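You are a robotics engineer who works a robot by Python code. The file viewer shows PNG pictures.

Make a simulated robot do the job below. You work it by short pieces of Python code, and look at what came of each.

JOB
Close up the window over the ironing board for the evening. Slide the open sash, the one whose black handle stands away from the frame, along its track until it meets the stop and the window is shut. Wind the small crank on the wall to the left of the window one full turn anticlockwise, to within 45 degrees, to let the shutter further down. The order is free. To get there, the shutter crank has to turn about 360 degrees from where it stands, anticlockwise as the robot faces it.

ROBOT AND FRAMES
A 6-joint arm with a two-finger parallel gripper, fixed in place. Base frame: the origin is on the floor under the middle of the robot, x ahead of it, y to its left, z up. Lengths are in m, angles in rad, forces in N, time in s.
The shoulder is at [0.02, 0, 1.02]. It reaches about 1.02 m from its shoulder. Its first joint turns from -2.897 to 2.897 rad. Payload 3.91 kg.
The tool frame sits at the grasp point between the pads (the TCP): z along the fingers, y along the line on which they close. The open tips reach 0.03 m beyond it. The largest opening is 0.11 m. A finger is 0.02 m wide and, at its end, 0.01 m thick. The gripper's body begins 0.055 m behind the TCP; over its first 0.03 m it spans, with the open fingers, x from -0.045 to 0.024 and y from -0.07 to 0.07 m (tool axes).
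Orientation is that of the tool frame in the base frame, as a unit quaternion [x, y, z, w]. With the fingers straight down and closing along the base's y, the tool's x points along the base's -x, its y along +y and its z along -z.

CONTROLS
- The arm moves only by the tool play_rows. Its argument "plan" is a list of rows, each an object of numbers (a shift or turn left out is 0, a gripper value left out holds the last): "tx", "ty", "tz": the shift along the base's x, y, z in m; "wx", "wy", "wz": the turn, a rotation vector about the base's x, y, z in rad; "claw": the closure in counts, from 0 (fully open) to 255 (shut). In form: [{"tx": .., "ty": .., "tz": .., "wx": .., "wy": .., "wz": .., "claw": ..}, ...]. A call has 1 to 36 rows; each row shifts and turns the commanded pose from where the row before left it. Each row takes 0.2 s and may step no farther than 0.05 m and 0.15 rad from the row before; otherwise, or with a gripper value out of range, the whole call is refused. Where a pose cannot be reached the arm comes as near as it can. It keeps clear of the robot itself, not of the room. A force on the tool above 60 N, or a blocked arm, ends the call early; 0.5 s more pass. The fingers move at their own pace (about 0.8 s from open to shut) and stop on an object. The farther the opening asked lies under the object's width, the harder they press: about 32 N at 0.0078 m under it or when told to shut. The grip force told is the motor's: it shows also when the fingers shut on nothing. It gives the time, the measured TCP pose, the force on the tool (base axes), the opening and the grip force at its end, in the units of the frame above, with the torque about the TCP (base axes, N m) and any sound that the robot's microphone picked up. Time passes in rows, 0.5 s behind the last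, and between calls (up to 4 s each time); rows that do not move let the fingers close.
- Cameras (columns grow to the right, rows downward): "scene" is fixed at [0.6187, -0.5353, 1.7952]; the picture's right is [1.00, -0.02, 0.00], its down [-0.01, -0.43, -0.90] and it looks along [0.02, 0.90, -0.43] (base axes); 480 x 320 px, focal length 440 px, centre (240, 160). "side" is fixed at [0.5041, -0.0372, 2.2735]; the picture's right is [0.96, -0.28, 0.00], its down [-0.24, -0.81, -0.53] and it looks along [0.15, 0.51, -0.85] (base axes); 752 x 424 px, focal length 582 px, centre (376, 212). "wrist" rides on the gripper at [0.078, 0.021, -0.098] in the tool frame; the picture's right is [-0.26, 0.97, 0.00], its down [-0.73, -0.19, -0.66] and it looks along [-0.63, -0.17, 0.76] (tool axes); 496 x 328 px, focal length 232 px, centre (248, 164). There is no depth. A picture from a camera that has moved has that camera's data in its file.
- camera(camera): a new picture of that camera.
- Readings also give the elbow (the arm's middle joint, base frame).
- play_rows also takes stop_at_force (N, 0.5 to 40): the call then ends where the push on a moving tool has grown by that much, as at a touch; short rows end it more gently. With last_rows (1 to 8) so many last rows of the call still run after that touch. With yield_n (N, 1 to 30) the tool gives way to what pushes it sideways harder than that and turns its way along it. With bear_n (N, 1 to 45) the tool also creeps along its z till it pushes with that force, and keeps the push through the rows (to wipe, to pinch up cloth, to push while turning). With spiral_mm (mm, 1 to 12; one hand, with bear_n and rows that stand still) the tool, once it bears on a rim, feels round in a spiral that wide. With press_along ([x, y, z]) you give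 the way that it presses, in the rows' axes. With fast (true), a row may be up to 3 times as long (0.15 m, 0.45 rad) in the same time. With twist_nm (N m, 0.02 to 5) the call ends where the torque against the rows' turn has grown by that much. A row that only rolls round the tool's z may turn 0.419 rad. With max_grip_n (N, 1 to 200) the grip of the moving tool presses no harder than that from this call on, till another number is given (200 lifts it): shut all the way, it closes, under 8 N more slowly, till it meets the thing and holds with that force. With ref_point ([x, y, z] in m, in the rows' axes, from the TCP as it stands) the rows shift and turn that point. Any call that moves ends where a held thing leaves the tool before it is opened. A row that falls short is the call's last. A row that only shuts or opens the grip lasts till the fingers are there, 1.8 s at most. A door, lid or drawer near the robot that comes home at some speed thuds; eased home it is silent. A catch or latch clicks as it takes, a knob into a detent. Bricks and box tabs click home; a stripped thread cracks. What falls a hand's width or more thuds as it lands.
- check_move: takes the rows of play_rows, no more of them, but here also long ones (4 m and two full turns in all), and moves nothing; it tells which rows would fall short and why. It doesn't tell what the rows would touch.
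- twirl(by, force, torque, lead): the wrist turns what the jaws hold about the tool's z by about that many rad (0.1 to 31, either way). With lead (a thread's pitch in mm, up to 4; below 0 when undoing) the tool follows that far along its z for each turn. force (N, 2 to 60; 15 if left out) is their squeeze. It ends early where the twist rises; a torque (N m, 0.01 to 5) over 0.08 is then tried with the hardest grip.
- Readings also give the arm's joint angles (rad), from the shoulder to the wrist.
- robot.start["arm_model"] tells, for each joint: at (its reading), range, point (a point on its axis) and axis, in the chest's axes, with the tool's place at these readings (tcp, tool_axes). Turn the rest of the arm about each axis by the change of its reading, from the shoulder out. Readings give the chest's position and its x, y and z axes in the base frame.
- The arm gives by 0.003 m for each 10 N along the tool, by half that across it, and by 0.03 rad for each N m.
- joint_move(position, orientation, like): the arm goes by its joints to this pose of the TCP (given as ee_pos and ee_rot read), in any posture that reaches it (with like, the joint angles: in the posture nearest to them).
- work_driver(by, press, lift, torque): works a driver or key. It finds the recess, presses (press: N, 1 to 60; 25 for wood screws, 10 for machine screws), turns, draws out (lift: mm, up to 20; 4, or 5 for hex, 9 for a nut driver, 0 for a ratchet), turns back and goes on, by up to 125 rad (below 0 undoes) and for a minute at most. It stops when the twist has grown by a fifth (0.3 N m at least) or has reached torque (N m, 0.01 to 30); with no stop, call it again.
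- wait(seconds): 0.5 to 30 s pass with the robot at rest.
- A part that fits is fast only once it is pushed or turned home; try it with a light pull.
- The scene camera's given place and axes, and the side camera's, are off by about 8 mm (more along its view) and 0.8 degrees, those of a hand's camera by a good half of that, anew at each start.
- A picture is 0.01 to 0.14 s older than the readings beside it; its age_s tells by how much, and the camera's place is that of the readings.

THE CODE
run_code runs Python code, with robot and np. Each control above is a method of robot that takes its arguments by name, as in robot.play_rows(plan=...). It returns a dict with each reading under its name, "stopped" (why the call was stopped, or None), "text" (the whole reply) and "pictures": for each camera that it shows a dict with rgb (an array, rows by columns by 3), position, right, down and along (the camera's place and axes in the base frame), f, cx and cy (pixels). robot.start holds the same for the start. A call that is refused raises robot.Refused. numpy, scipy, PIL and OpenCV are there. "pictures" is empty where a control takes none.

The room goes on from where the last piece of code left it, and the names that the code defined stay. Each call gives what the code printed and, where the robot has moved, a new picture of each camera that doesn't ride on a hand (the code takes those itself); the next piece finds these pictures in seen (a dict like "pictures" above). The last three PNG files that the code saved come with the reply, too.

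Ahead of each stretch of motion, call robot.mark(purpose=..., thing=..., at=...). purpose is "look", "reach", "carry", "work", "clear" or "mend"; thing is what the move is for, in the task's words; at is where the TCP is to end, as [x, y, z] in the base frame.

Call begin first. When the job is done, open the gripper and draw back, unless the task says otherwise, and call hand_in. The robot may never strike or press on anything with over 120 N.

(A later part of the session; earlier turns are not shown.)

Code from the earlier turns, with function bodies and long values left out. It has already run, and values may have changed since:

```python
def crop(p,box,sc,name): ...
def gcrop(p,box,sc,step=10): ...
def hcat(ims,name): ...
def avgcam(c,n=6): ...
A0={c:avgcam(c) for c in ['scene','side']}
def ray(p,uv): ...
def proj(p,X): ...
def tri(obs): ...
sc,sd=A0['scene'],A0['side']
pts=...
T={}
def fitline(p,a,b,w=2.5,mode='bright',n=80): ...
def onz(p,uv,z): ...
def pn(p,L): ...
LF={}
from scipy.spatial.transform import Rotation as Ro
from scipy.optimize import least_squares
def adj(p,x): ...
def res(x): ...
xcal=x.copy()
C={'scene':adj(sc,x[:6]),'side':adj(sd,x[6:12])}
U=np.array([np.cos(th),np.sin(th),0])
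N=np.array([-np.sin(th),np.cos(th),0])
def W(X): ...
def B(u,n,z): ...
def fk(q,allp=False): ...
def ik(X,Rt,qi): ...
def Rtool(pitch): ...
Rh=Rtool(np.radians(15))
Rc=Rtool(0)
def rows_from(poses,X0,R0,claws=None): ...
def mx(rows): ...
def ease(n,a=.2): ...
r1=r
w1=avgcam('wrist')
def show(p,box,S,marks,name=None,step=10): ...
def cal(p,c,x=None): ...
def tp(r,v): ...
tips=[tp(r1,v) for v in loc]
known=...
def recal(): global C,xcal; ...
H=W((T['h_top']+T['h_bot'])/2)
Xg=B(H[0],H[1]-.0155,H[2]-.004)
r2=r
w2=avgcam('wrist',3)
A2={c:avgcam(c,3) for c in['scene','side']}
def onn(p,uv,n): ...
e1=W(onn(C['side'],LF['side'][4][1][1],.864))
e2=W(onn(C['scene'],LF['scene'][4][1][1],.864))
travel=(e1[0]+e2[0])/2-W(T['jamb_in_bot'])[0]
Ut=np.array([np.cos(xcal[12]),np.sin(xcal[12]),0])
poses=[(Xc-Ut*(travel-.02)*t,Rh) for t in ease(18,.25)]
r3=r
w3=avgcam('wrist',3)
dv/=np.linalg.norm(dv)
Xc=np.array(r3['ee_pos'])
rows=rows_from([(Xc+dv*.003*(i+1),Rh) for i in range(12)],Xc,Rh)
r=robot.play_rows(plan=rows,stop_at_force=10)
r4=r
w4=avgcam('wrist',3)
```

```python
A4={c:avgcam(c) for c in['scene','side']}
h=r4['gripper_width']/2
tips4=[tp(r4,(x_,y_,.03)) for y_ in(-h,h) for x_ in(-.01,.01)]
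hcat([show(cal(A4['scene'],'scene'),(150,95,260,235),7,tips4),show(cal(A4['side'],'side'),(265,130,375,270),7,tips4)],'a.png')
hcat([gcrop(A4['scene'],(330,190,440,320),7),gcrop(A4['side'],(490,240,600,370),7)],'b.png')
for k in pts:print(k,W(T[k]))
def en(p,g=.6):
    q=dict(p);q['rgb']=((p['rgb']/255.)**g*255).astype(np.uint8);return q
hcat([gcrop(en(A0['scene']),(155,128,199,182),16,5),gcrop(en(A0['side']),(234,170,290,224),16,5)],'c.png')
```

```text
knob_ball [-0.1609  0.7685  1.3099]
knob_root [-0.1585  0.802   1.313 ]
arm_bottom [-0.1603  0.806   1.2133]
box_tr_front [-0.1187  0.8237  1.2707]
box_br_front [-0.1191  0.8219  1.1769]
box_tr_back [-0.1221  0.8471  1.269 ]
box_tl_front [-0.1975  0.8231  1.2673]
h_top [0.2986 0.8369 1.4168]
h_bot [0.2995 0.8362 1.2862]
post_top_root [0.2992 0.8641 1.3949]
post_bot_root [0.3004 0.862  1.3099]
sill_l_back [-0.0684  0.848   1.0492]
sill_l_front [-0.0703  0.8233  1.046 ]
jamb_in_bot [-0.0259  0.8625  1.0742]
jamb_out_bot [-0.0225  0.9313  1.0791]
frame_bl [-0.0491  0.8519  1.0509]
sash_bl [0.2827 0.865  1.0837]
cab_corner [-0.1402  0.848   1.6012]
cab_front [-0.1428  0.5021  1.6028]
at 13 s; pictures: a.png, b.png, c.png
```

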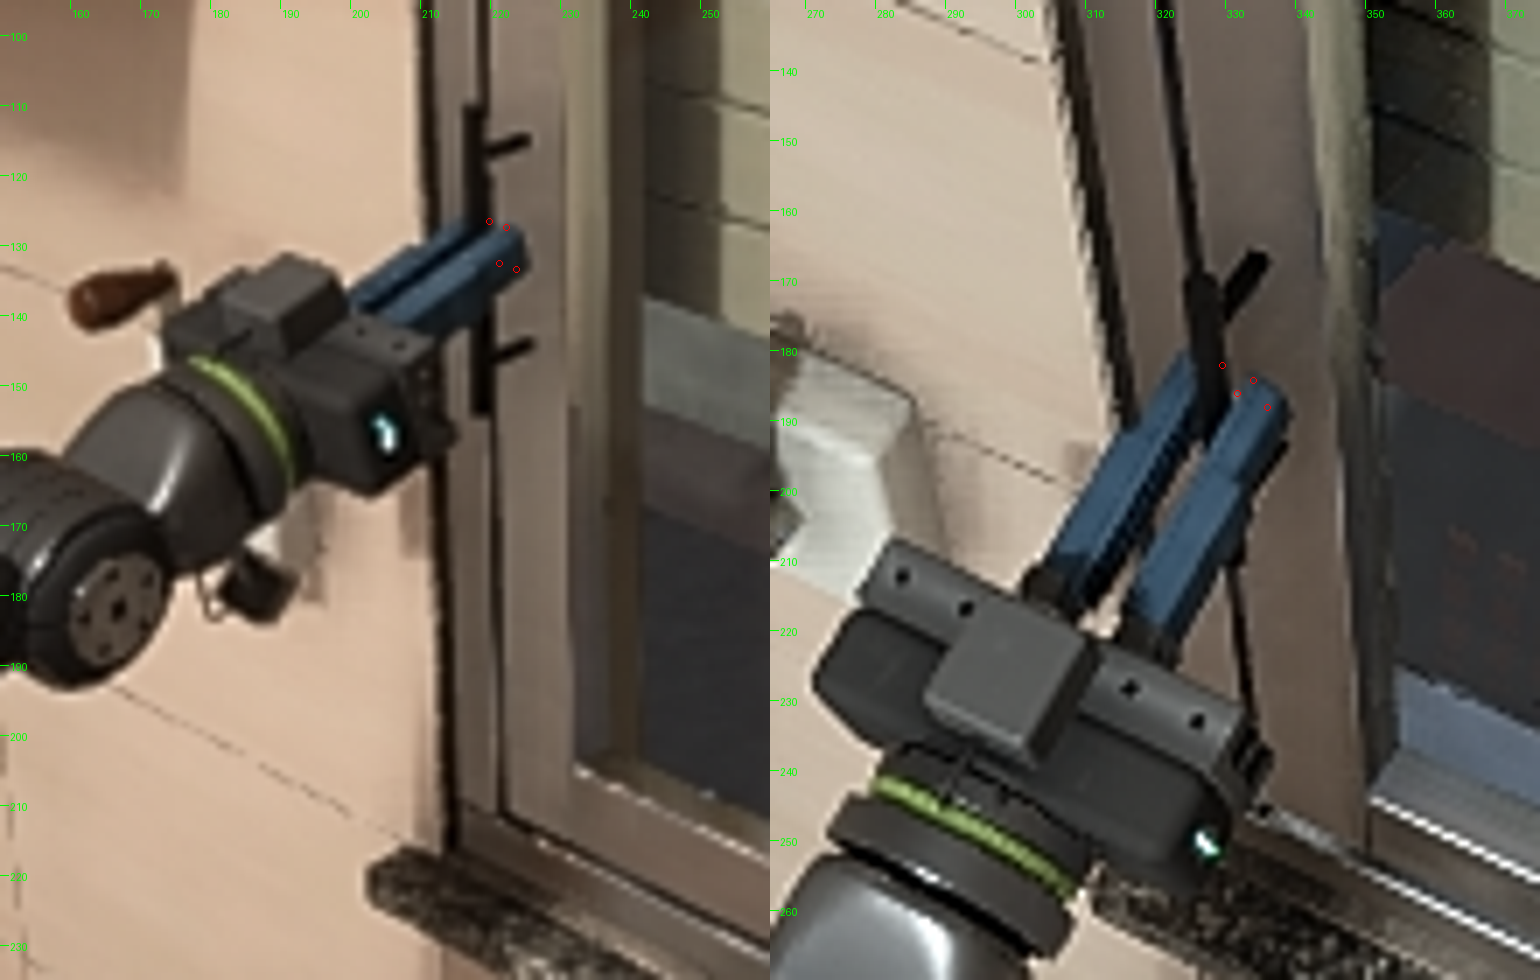

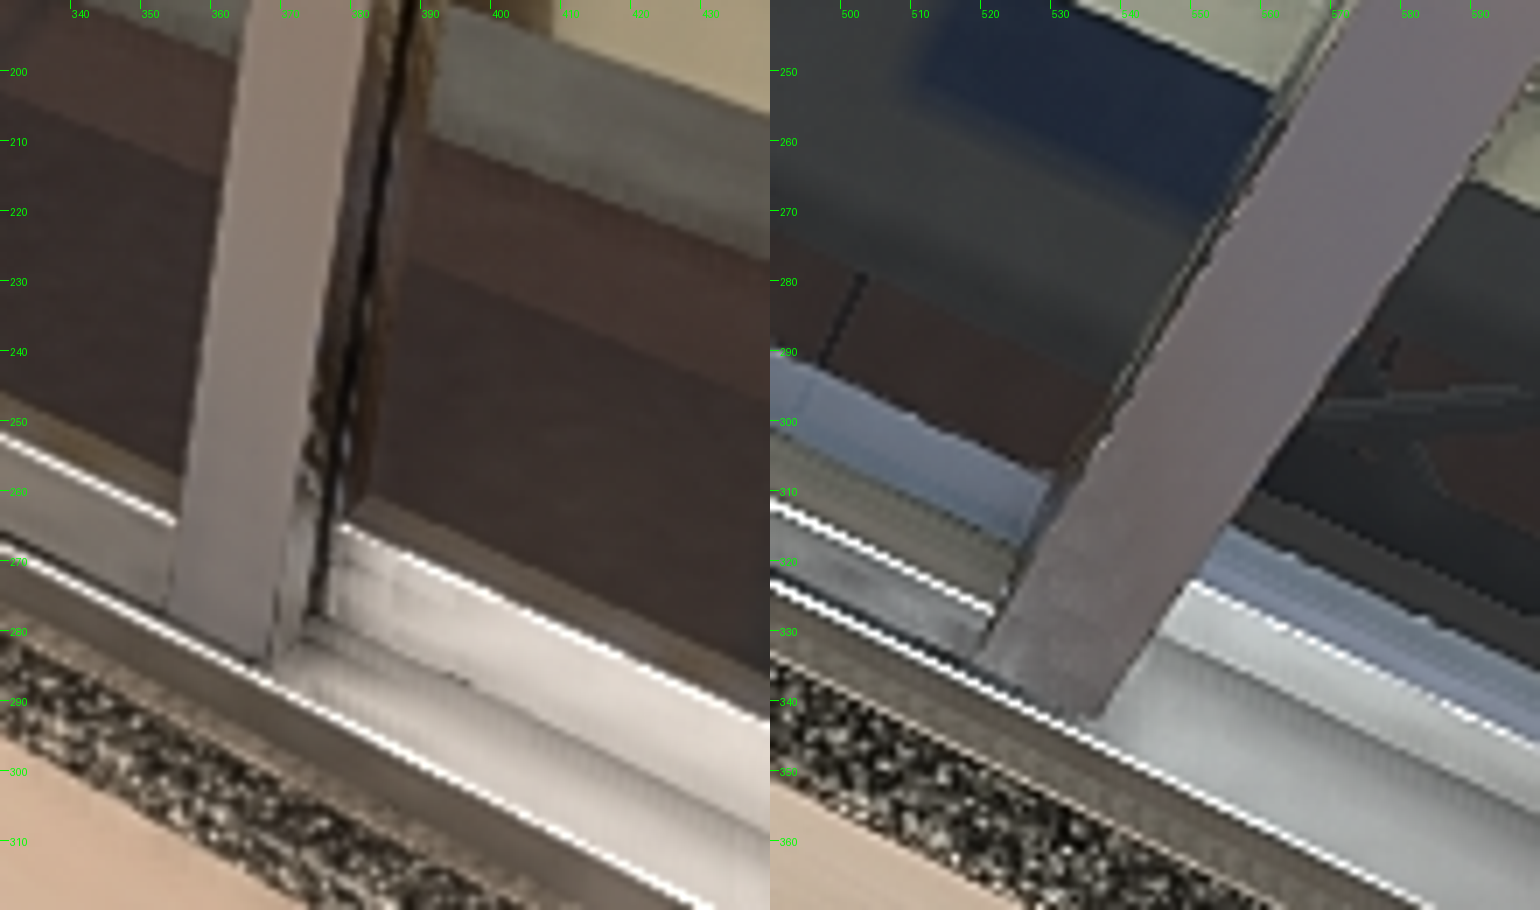

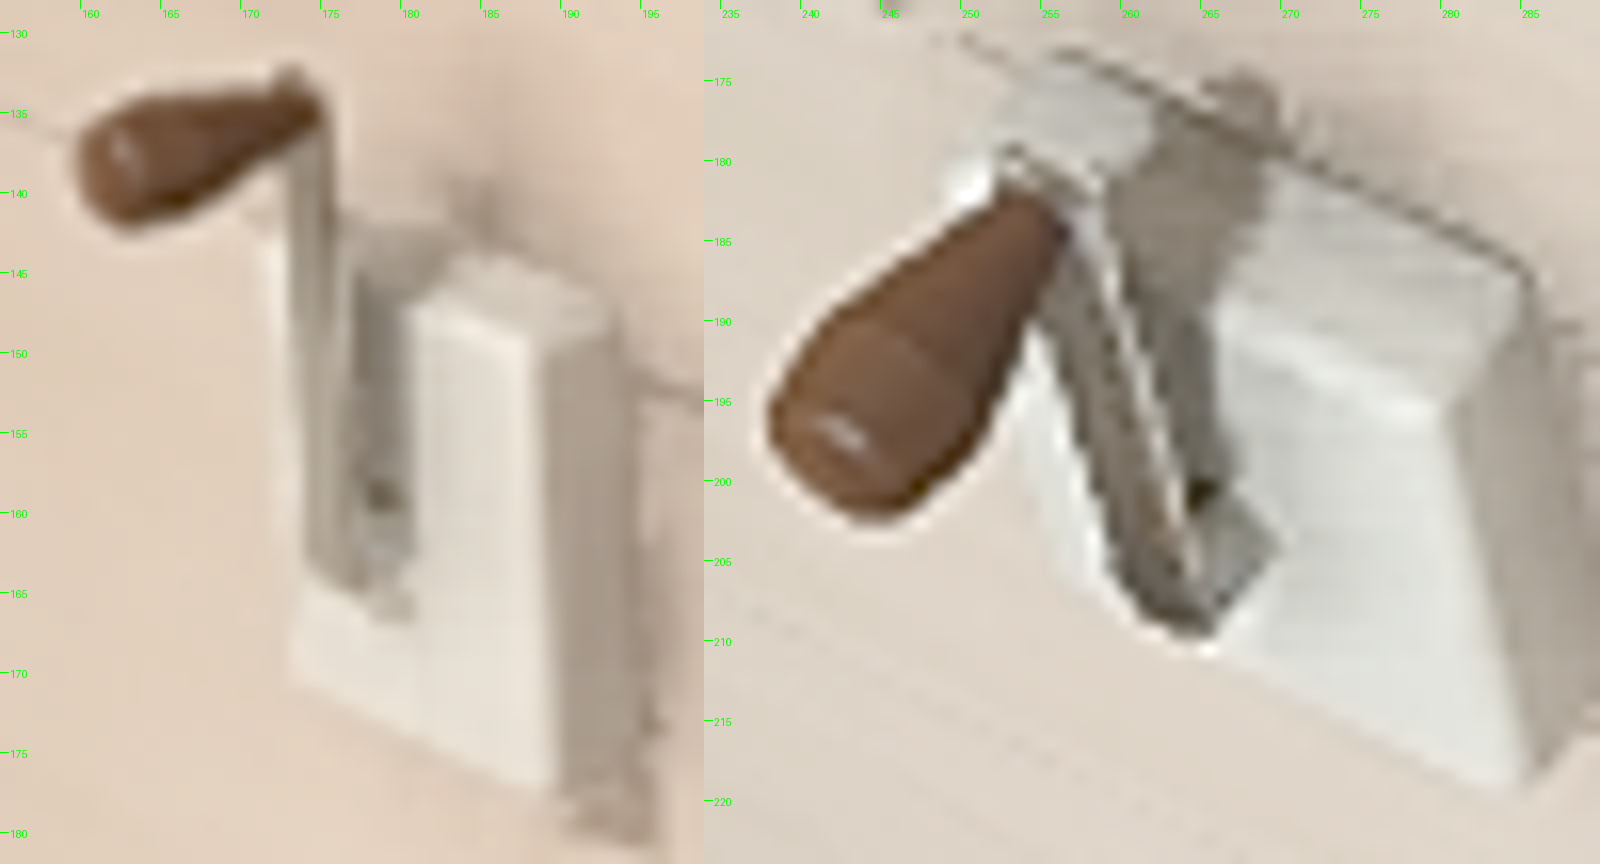

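```python
def bez(P,t):
    P=np.array(P);return (1-t)**3*P[0]+3*t*(1-t)**2*P[1]+3*t*t*(1-t)*P[2]+t**3*P[3]
Xc=np.array(r4['ee_pos']);Xb=Xc-Rh[:,2]*.055
robot.mark(purpose='clear',thing='black handle of the sash',at=Xb.tolist())
rows=[{'claw':190}]+rows_from([(Xc+(Xb-Xc)*t,Rh) for t in ease(4,.35)],Xc,Rh)
r=robot.play_rows(plan=rows);print(r['text'])
assert r['stopped'] is None
Xb=np.array(r['ee_pos']);wb=W(Xb)
Pk=[wb,[wb[0]-.01,.70,1.32],[-.08,.675,1.311],[-.16,.695,1.311]]
ts=ease(10,.3)
poses=[(B(*bez(Pk,t)),Rtool(np.radians(15)*(1-t))) for t in ts]
for X,_ in poses:
    w_=W(X);print(w_);assert w_[0]>-.075 or w_[1]<.71
rows=rows_from(poses,Xb,Rh,claws=[None]*3+[130]*7);print(mx(rows))
robot.mark(purpose='reach',thing='knob of the shutter crank',at=B(-.16,.76,1.311).tolist())
r=robot.play_rows(plan=rows);print(r['text']);r5=r
print(W(np.array(r['ee_pos'])),Ro.from_matrix(Ro.from_quat(r['ee_rot']).as_matrix()@Rc.T).as_rotvec())
w5=avgcam('wrist',3)
show(w5,(0,0,496,328),3,[T['knob_ball'],T['knob_root']],'a.png',20)
A5={c:avgcam(c) for c in['scene','side']}
h=r5['gripper_width']/2
tips5=[tp(r5,(x_,y_,.03)) for y_ in(-h,h) for x_ in(-.01,.01)]
for X in tips5:print(proj(C['scene'],X),proj(C['side'],X),proj(w5,X))
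hcat([show(cal(A5['scene'],'scene'),(125,120,185,180),13,tips5),show(cal(A5['side'],'side'),(200,175,260,235),13,tips5)],'b.png')
```

```text
time: 15.1
ee_pos: [0.5397, 0.5461, 1.3334]
ee_rot: [-0.235, 0.564, 0.306, 0.73]
wrist_force: [-0.3, -0.4, -0.2]
wrist_torque: [-0.01, -0.01, 0.01]
gripper_width: 0.0277
finger_force: 0.0
joint angles: [-0.817, 0.496, 0.0, 1.309, 0.051, -0.496, -0.051]
elbow: [0.1362, 0.1277, 1.4046]
joints allow a turn about the tool's z of: [2.967, -2.967]
chest position: [-0.0, -0.0002, 1.0206]
chest axes: [[1.0, 0.0, 0.0], [0.0, 1.0, 0.0], [0.0, 0.0, 1.0]]
[-0.0022  0.763   1.3324]
[-0.0058  0.7495  1.3297]
[-0.0154  0.7301  1.3254]
[-0.0324  0.7116  1.3209]
[-0.0545  0.6984  1.3172]
[-0.0809  0.6907  1.3142]
[-0.1107  0.6883  1.3122]
[-0.1375  0.6905  1.3112]
[-0.1543  0.6937  1.311 ]
[-0.16   0.695  1.311]
(np.float64(0.029982457150200044), np.float64(0.03739991254273569))
time: 17.3
ee_pos: [0.3741, 0.6052, 1.3132]
ee_rot: [-0.274, 0.65, 0.273, 0.654]
wrist_force: [-0.1, 1.1, 0.2]
wrist_torque: [0.01, -0.02, -0.02]
gripper_width: 0.0537
finger_force: 0.0
joint angles: [-1.141, 0.361, 0.0, 1.419, 1.047, -0.407, -1.012]
elbow: [0.0698, 0.1093, 1.423]
joints allow a turn about the tool's z of: [4.014, -1.92]
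chest position: [-0.0, -0.0002, 1.0206]
chest axes: [[1.0, 0.0, 0.0], [0.0, 1.0, 0.0], [0.0, 0.0, 1.0]]
[-0.1606  0.6931  1.3132] [ 0.0009 -0.0058  0.0049]
[156.3563 141.1651] [240.6234 214.9109] [215.4281 151.5222]
[156.9954 147.7252] [242.6987 220.328 ] [204.5568 127.5861]
[144.8684 136.3975] [218.0559 203.8128] [292.917  134.9822]
[145.5673 142.8178] [220.4378 209.3276] [288.4051 107.9356]
at 17 s; pictures: scene, side, a.png, b.png
```

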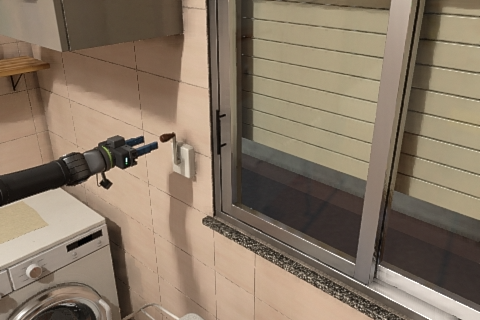

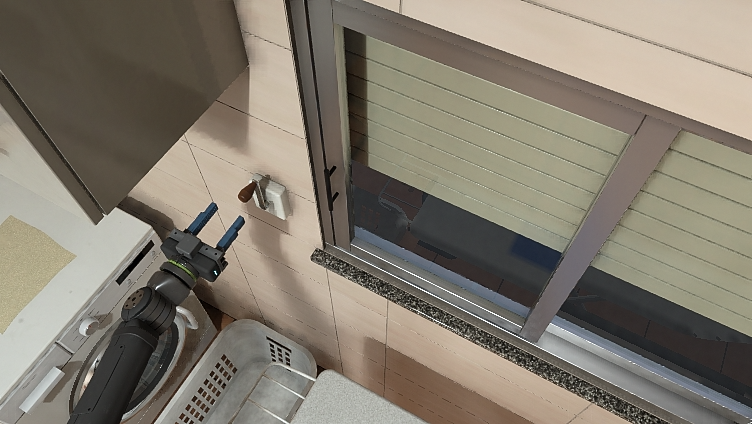

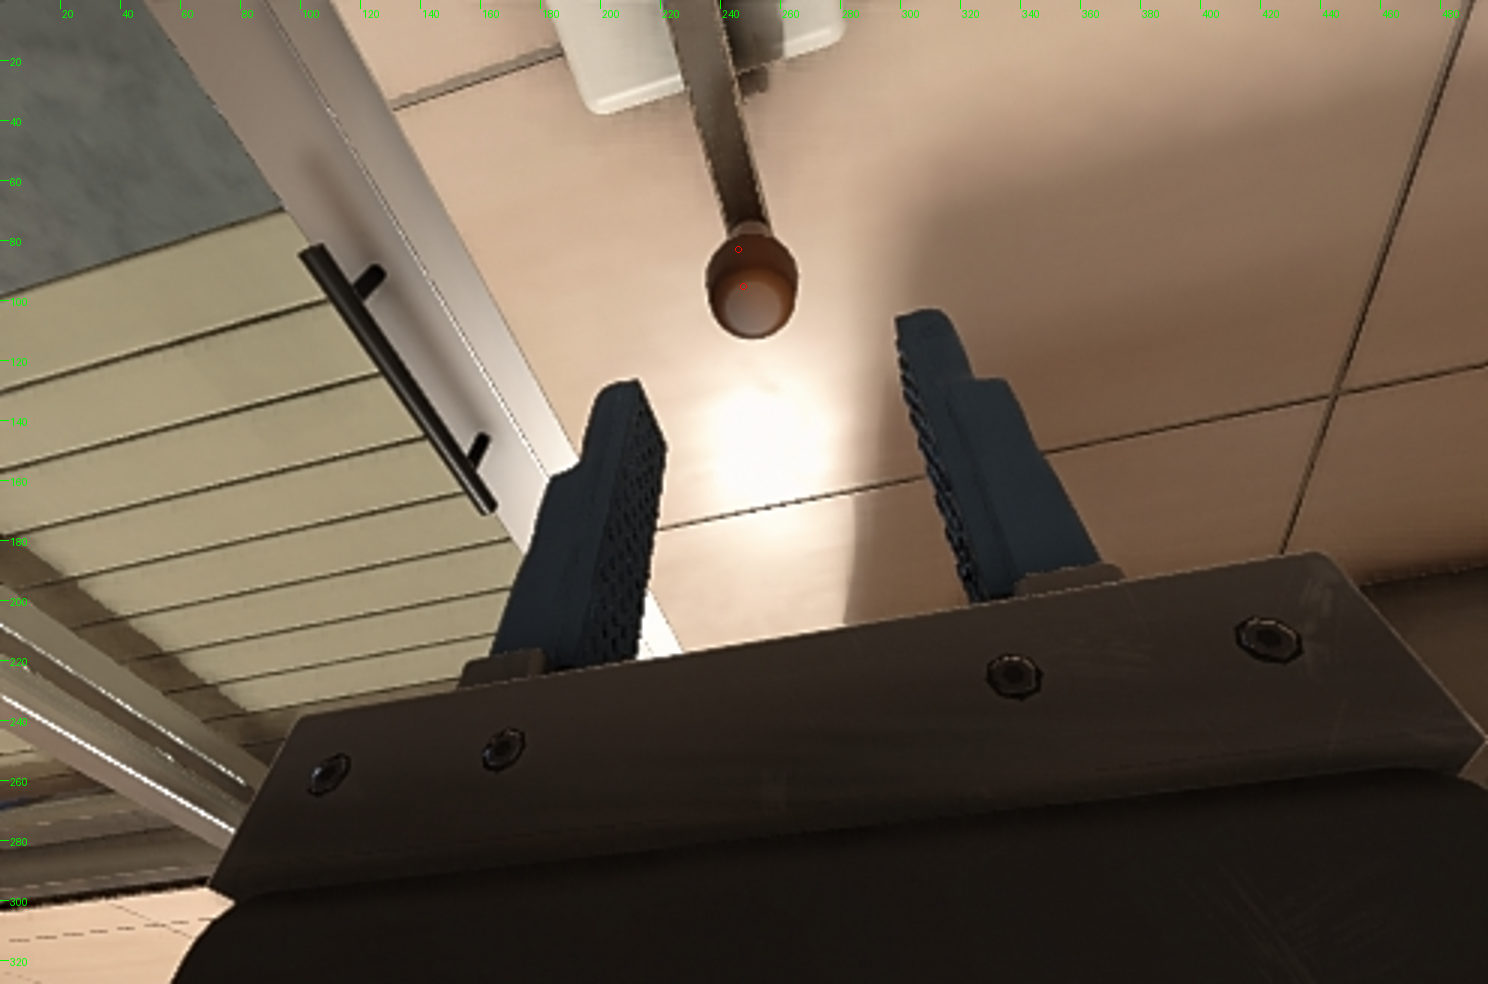

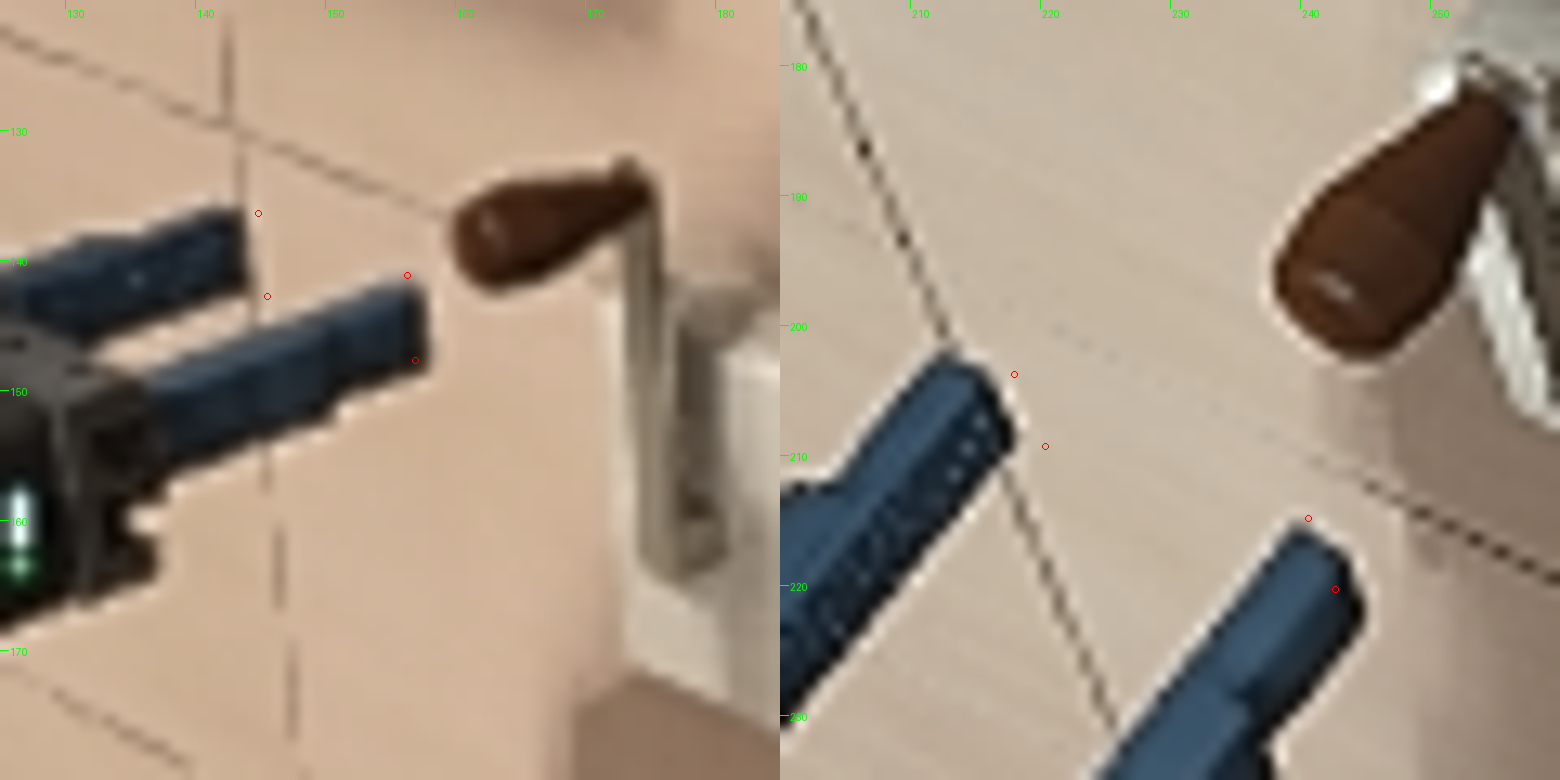

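```python
new=[('scene',tips5[2],(143.7,136.3)),('scene',tips5[3],(144.3,142.5)),('scene',tips5[0],(155.6,141.2)),('side',tips5[2],(216.3,203.9)),('side',tips5[3],(218.4,209.0)),('side',tips5[0],(239.7,215.1))]
off={c:np.mean([np.array(uv)-proj(C[c],X) for cc,X,uv in new+[new[2],new[5]] if cc==c],0) for c in C};print(off)
kp={'ball':((163.9,138.4),(244.8,195.7)),'root':((173.4,135.0),(254.2,184.0)),'arm_top':((173.8,132.5),(254.8,180.5)),'arm_bot':((175.5,164.5),(262.9,209.0)),'hub_back':((178.6,160.8),(266,203.5)),
'box_tr':((188.5,149.3),(280,195.5)),'box_br':((189.6,177.8),(285.3,220.2)),'box_tl':((171.3,142.8),(249.2,181.0))}
K={}
for k,(a,b) in kp.items():
    X,e=tri([(C['scene'],np.array(a)-off['scene']),(C['side'],np.array(b)-off['side'])]);K[k]=X;print(k,W(X),e,proj(w5,X))
# wrist camera: translation-only fix from fingertip corners
obs=[(w5,tips5[0],(222.3,149.3)),(w5,tips5[1],(212.7,126.7)),(w5,tips5[3],(298.5,105.7)),(w1,tips[0],(230.8,145.3)),(w1,tips[1],(222,124)),(w1,tips[3],(288.2,108.3))]
def wadj(p,r,x):
    Rt=Ro.from_quat(r['ee_rot']).as_matrix();return adj(p,np.r_[Rt@x[:3],Rt@x[3:6]])
Lw=[('h',fitline(w5,(222,176),(303,160),mode='dark')),('h',fitline(w5,(352,150.5),(494,122),mode='dark')),('v',fitline(w5,(489,3),(428,182),mode='dark')),('h',fitline(w5,(3,167),(137,146),mode='dark')),('v',fitline(w5,(52,3),(95,71),mode='edge'))]
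def fw(x):
    r=list(x[:3]/np.radians(.35))+list(x[3:6]/.004)+list(x[6:]/.001)
    for (p,X,uv),sx,sy in zip(obs,(-1,1,1)*2,(-1,-1,1)*2):
        rr=r5 if p is w5 else r1
        X=tp(rr,(sx*(.01+x[6]),sy*(rr['gripper_width']/2+x[7]),.03))
        r+=list((proj(wadj(p,rr,x),X)-uv)/1.)
    for k,L in Lw:
        n=pn(wadj(w5,r5,x),L);r.append((n[2] if k=='v' else n@Ut)/.004)
    return r
sw=least_squares(fw,np.zeros(8));xw=sw.x;print(xw,sw.cost)
w5c=wadj(w5,r5,xw)
for k in K:print(k,proj(w5c,K[k]))
for n in(.752,.756,.760):print('end',W(onn(w5c,(251,103),n)))
print(W(tri([(w5c,(250.7,98))]+[(C[c],np.array(kp['ball'][i])-off[c]) for i,c in enumerate(['scene','side'])])[0]))
show(en(w5c),(180,0,300,125),8,list(K.values()),'a.png')
```

```text
{'scene': array([-0.987 , -0.0864]), 'side': array([-1.4102,  0.0345])}
ball [-0.1578  0.7707  1.3106] [array([0., 0.]), array([-0.,  0.])] [244.5424  96.2018]
root [-0.1566  0.8036  1.3118] [array([-0.4,  0.1]), array([ 0.5, -0.2])] [243.8647  81.7869]
arm_top [-0.1571  0.8071  1.3187] [array([-0.1,  0. ]), array([ 0.2, -0.1])] [246.3739  87.206 ]
arm_bot [-0.1574  0.8057  1.2141] [array([0., 0.]), array([-0.,  0.])] [204.7208 -64.684 ]
hub_back [-0.1545  0.8162  1.2239] [array([-0.,  0.]), array([0., 0.])] [208.1865 -43.2318]
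box_tr [-0.1161  0.8253  1.2707] [array([-0.2,  0. ]), array([ 0.3, -0.1])] [188.1656  39.651 ]
box_br [-0.1161  0.823   1.1761] [array([-0.3,  0.1]), array([ 0.3, -0.1])] [ 123.9017 -121.4349]
box_tl [-0.1947  0.8245  1.2697] [array([0.1, 0. ]), array([-0.1,  0.1])] [274.9243  12.0191]
[ 0.0208  0.0016 -0.0096  0.0009 -0.0038 -0.     -0.0005  0.0005] 236.54816711614933
ball [253.0444  95.1893]
root [252.0562  80.7238]
arm_top [254.3163  86.2028]
arm_bot [217.6353 -67.0343]
hub_back [220.1236 -45.3965]
box_tr [197.2893  37.5547]
box_br [ 138.2047 -124.9797]
box_tl [285.0933  11.1213]
end [-0.1571  0.752   1.3077]
end [-0.1566  0.756   1.3096]
end [-0.156   0.76    1.3115]
[-0.1562  0.7696  1.312 ]
at 17 s; pictures: a.png
```

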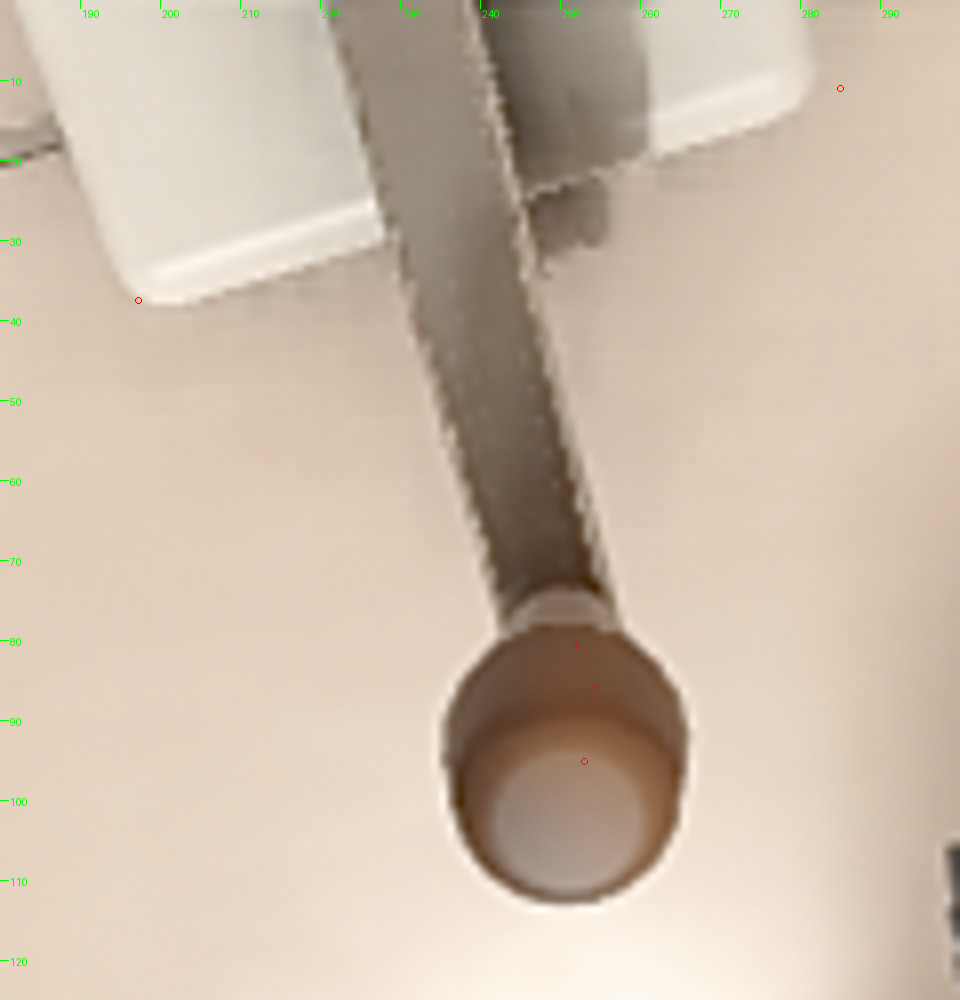

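```python
Xk=B(-.157,.761,1.3113)
Xcmd=B(-.16,.695,1.311)
Xm=np.array(r5['ee_pos']);print(W(Xm-Xcmd))
Xs=(Xm+Xcmd)/2+ (Xm-Xcmd)*.25
robot.mark(purpose='reach',thing='knob of the shutter crank',at=Xk.tolist())
rows=rows_from([(Xs+(Xk-Xs)*t,Rc) for t in ease(6,.35)],Xs,Rc)
r=robot.play_rows(plan=rows+[{'claw':255}],max_grip_n=20);print(r['text']);r6=r
print(W(np.array(r['ee_pos'])),W(np.array(r['wrist_force'])),W(np.array(r['wrist_torque'])))
w6=avgcam('wrist',3)
show(en(w6),(0,0,496,328),3,[],'a.png',20)
A6={c:avgcam(c,3) for c in['scene','side']}
hcat([gcrop(en(A6['scene']),(135,120,195,180),13),gcrop(en(A6['side']),(215,170,275,230),13)],'b.png')
```

```text
[-0.0006 -0.0019  0.0022]
time: 20.3
ee_pos: [0.4257, 0.652, 1.311]
ee_rot: [-0.273, 0.652, 0.271, 0.654]
wrist_force: [-0.2, -0.8, 0.8]
wrist_torque: [-0.01, 0.02, 0.04]
gripper_width: 0.0254
finger_force: 18.2
joint angles: [-1.094, 0.51, 0.0, 1.215, 1.107, -0.339, -1.087]
elbow: [0.1028, 0.1591, 1.4011]
joints allow a turn about the tool's z of: [4.014, -1.92]
chest position: [-0.0, -0.0002, 1.0206]
chest axes: [[1.0, 0.0, 0.0], [0.0, 1.0, 0.0], [0.0, 0.0, 1.0]]
[-0.1569  0.7627  1.311 ] [ 0.4214 -0.7088  0.8   ] [-0.0212  0.0072  0.04  ]
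at 20 s; pictures: scene, side, a.png, b.png
```

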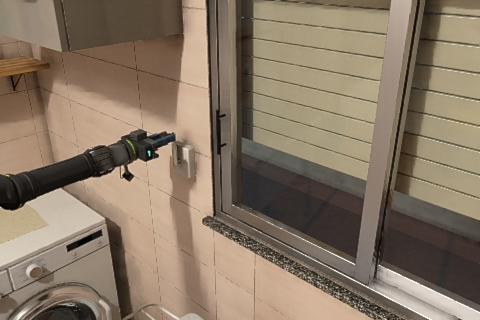

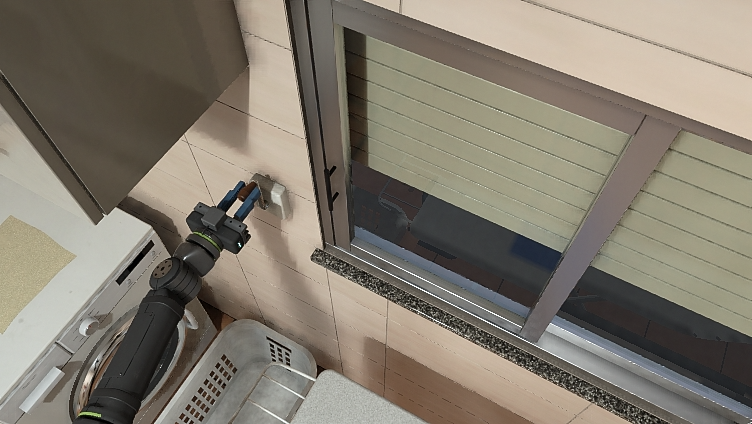

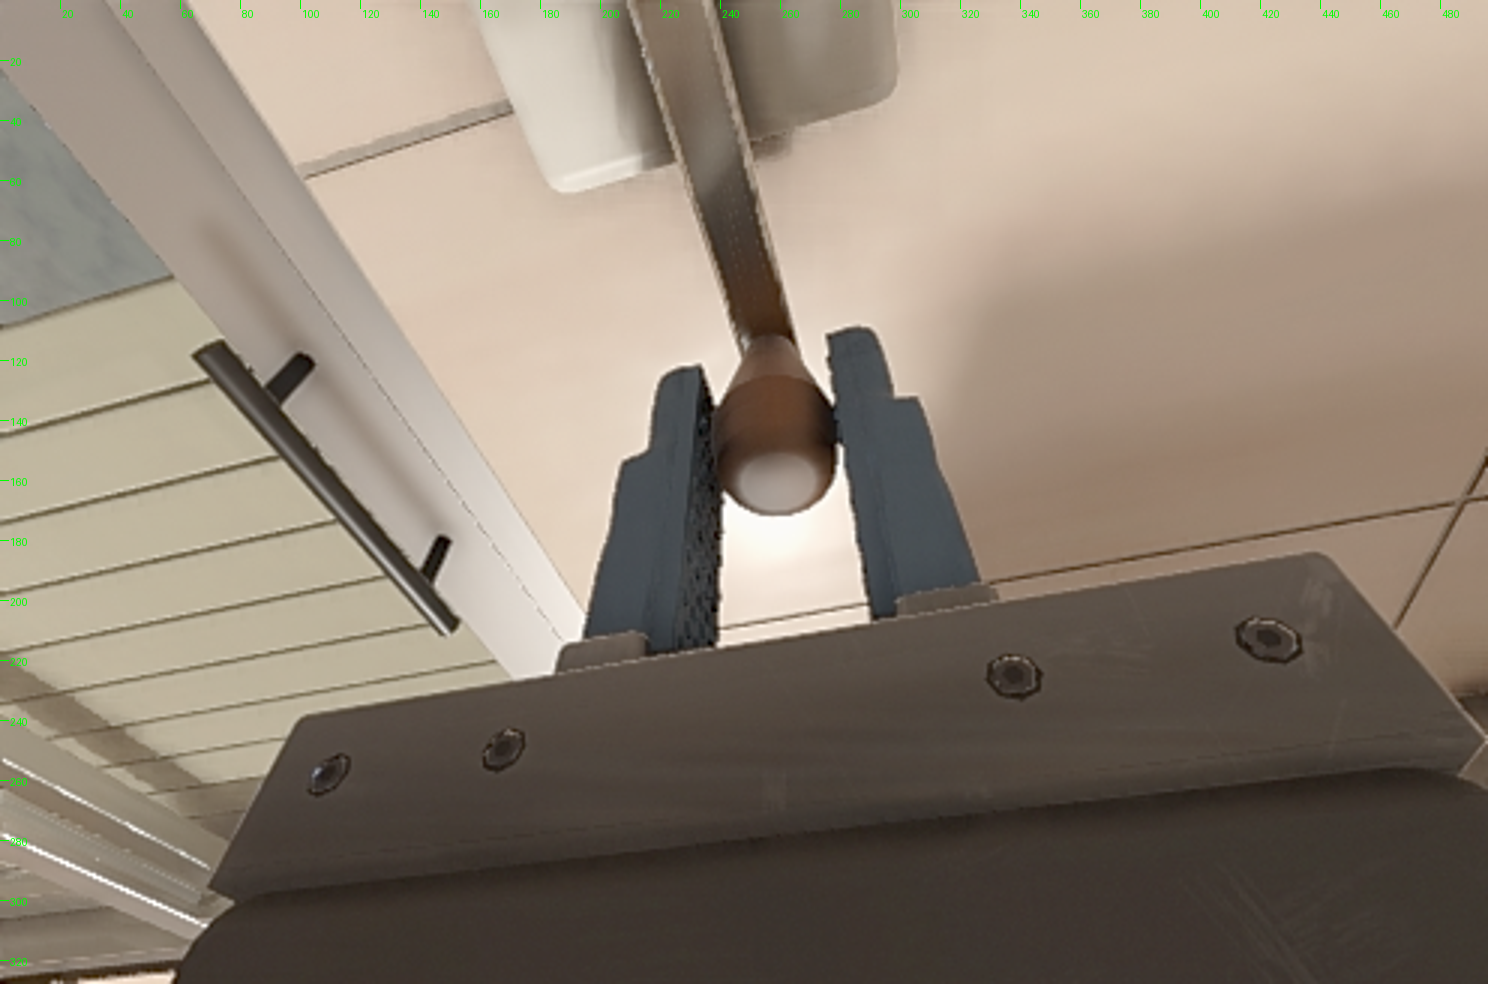

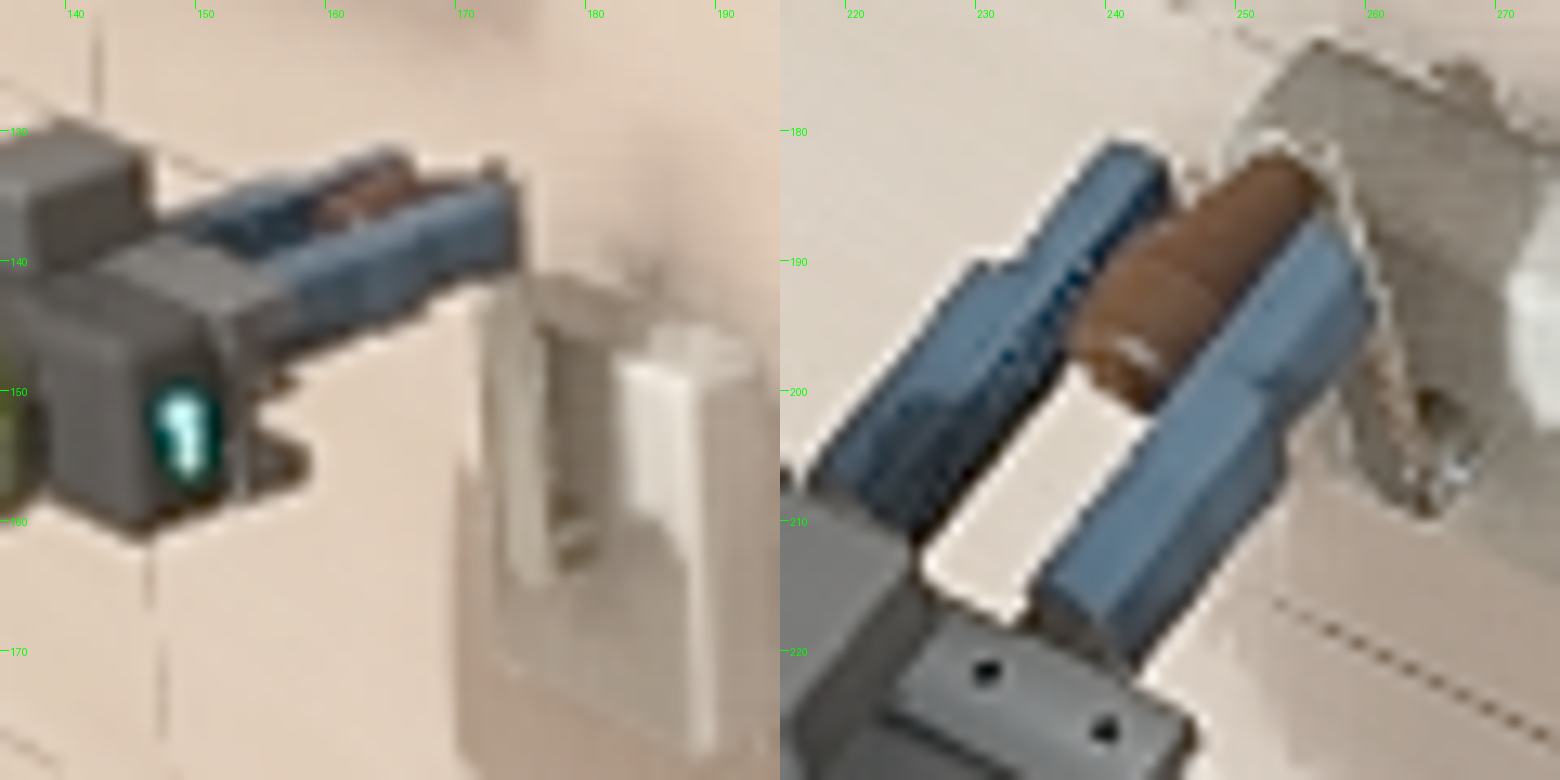

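```python
Rk=.0895;wk=W(np.array(r6['ee_pos']));a0=np.radians(1.2)
uc=wk[0]+Rk*np.sin(a0);zc=wk[2]-Rk*np.cos(a0)
def circ(a):return B(uc-Rk*np.sin(a),wk[1],zc+Rk*np.cos(a))
a1=np.radians(70)
robot.mark(purpose='work',thing='shutter crank',at=circ(a1).tolist())
rows=rows_from([(circ(a0+(a1-a0)*t),Rc) for t in ease(10,.25)],circ(a0),Rc);print(mx(rows))
r=robot.play_rows(plan=rows);print(r['text']);r7=r
def rep(r,a):
    F=W(np.array(r['wrist_force']));X=W(np.array(r['ee_pos']))
    print('pos',X,'err',X-W(circ(a)),'F',F,'rad',F@[-np.sin(a),0,np.cos(a)],'tan',F@[-np.cos(a),0,-np.sin(a)],'T',W(np.array(r['wrist_torque'])))
rep(r,a1)
w7=avgcam('wrist',3)
show(en(w7),(0,0,496,328),3,[],'a.png',20)
```

```text
(np.float64(0.01431408605148606), np.float64(0.0))
time: 22.7
ee_pos: [0.3679, 0.7094, 1.2527]
ee_rot: [-0.273, 0.651, 0.269, 0.656]
wrist_force: [1.2, -1.9, 2.3]
wrist_torque: [-0.08, -0.18, -0.04]
gripper_width: 0.0254
finger_force: 18.1
joint angles: [-1.225, 0.618, 0.0, 1.201, 1.077, -0.499, -1.03]
elbow: [0.0937, 0.2042, 1.3811]
joints allow a turn about the tool's z of: [4.014, -1.92]
chest position: [-0.0, -0.0003, 1.0206]
chest axes: [[1.0, 0.0, 0.0], [0.0, 1.0, 0.0001], [0.0, -0.0001, 1.0]]
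pos [-0.2383  0.7628  1.2527] err [0.0008 0.0001 0.0006] F [ 2.19  -0.504  2.3  ] rad -1.2712628605668048 tan -2.9103107178690206 T [ 0.07   -0.1841 -0.04  ]
at 23 s; pictures: scene, side, a.png
```

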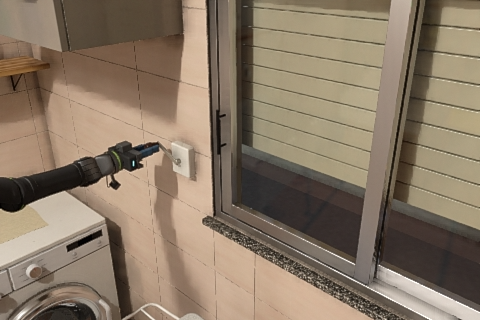

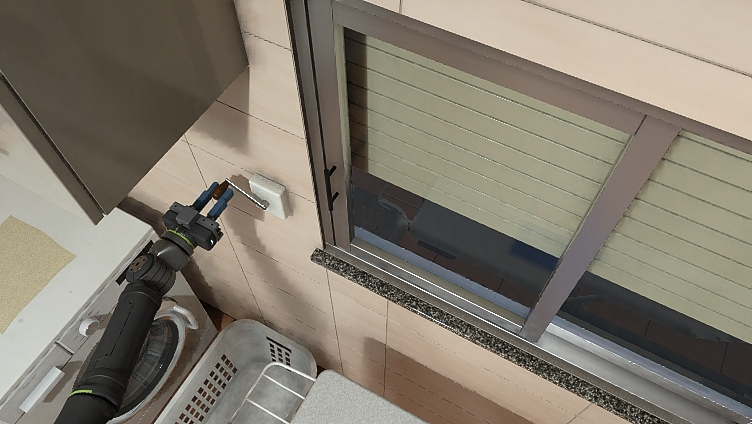

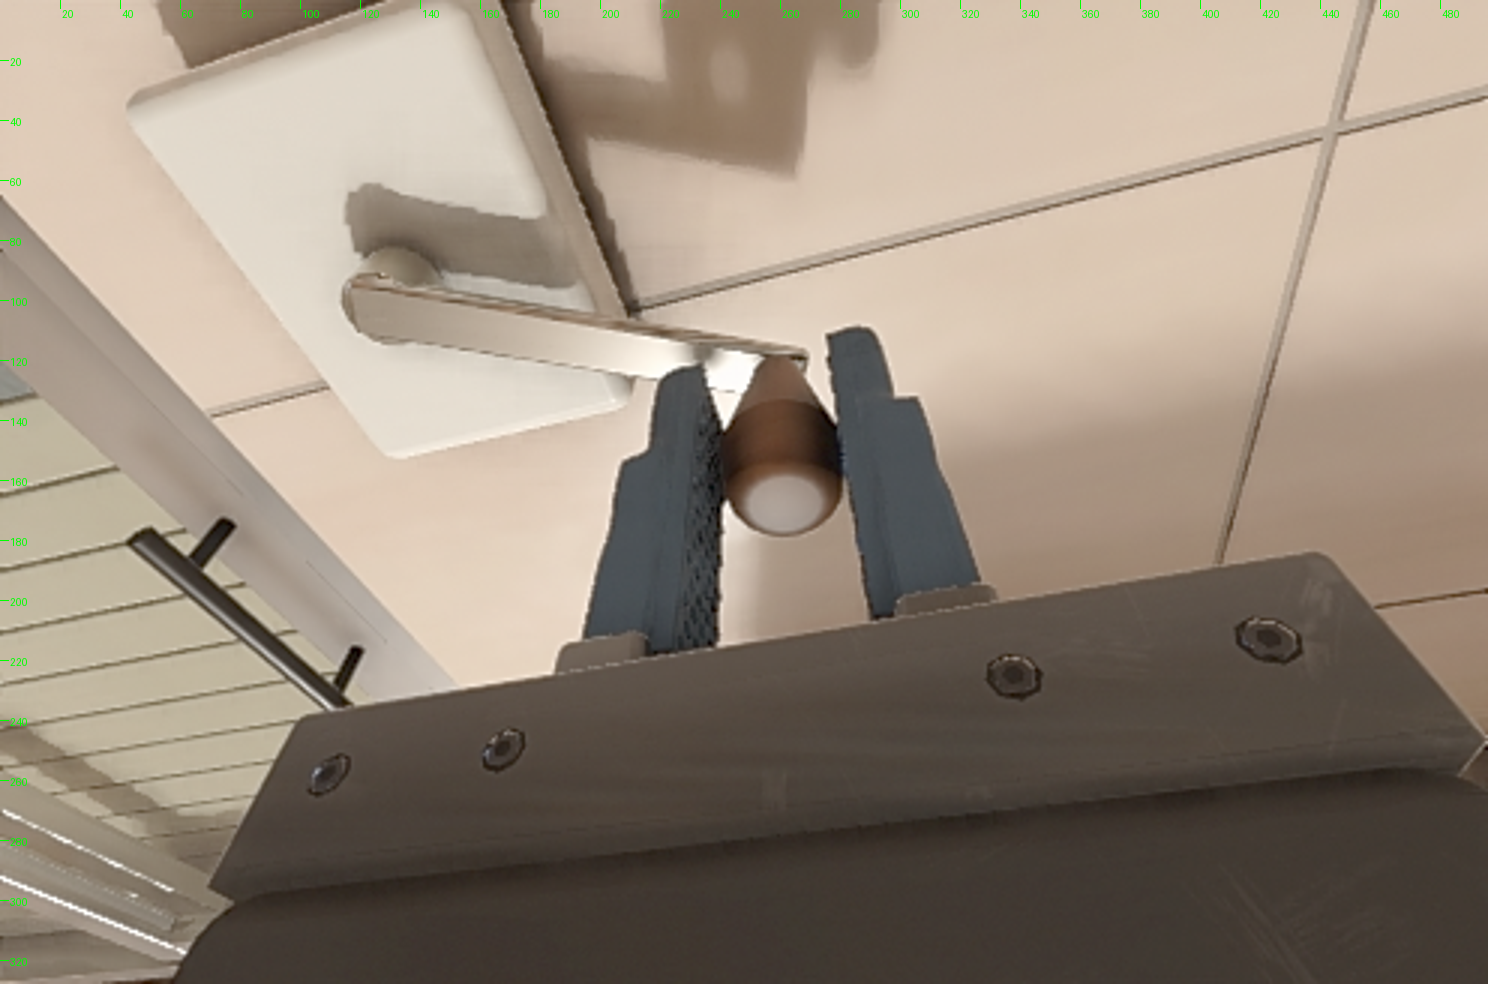

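```python
w7=avgcam('wrist',8)
gcrop(en(w7,.8),(30,0,300,190),5).save('a.png')
hcat([gcrop(en(w6,.5),(220,100,300,190),9),gcrop(en(w7,.5),(220,100,300,190),9)],'b.png')
for k,L in Lw:
    n=pn(w5,L);print(k,L,n[2] if k=='v' else n@Ut)
```

```text
h (array([221.9813, 175.905 ]), array([302.9936, 159.9675]), np.float64(0.09180551892015465), np.float64(1.0)) -0.0016263544622435757
h (array([351.9572, 150.2852]), array([493.9899, 121.9495]), np.float64(0.08979838703934934), np.float64(0.975)) -0.004419967015441137
v (array([489.8002,   3.2758]), array([428.1689, 182.0582]), np.float64(0.07577801191170734), np.float64(1.0)) 0.00600299961206837
h (array([  2.7418, 164.8894]), array([137.2971, 148.4284]), np.float64(1.4009565042082053), np.float64(0.975)) 0.09445380478142532
v (array([50.5803,  3.9756]), array([96.1135, 70.2348]), np.float64(0.13177716317988356), np.float64(0.7875)) 0.003532013365929523
at 23 s; pictures: a.png, b.png
```

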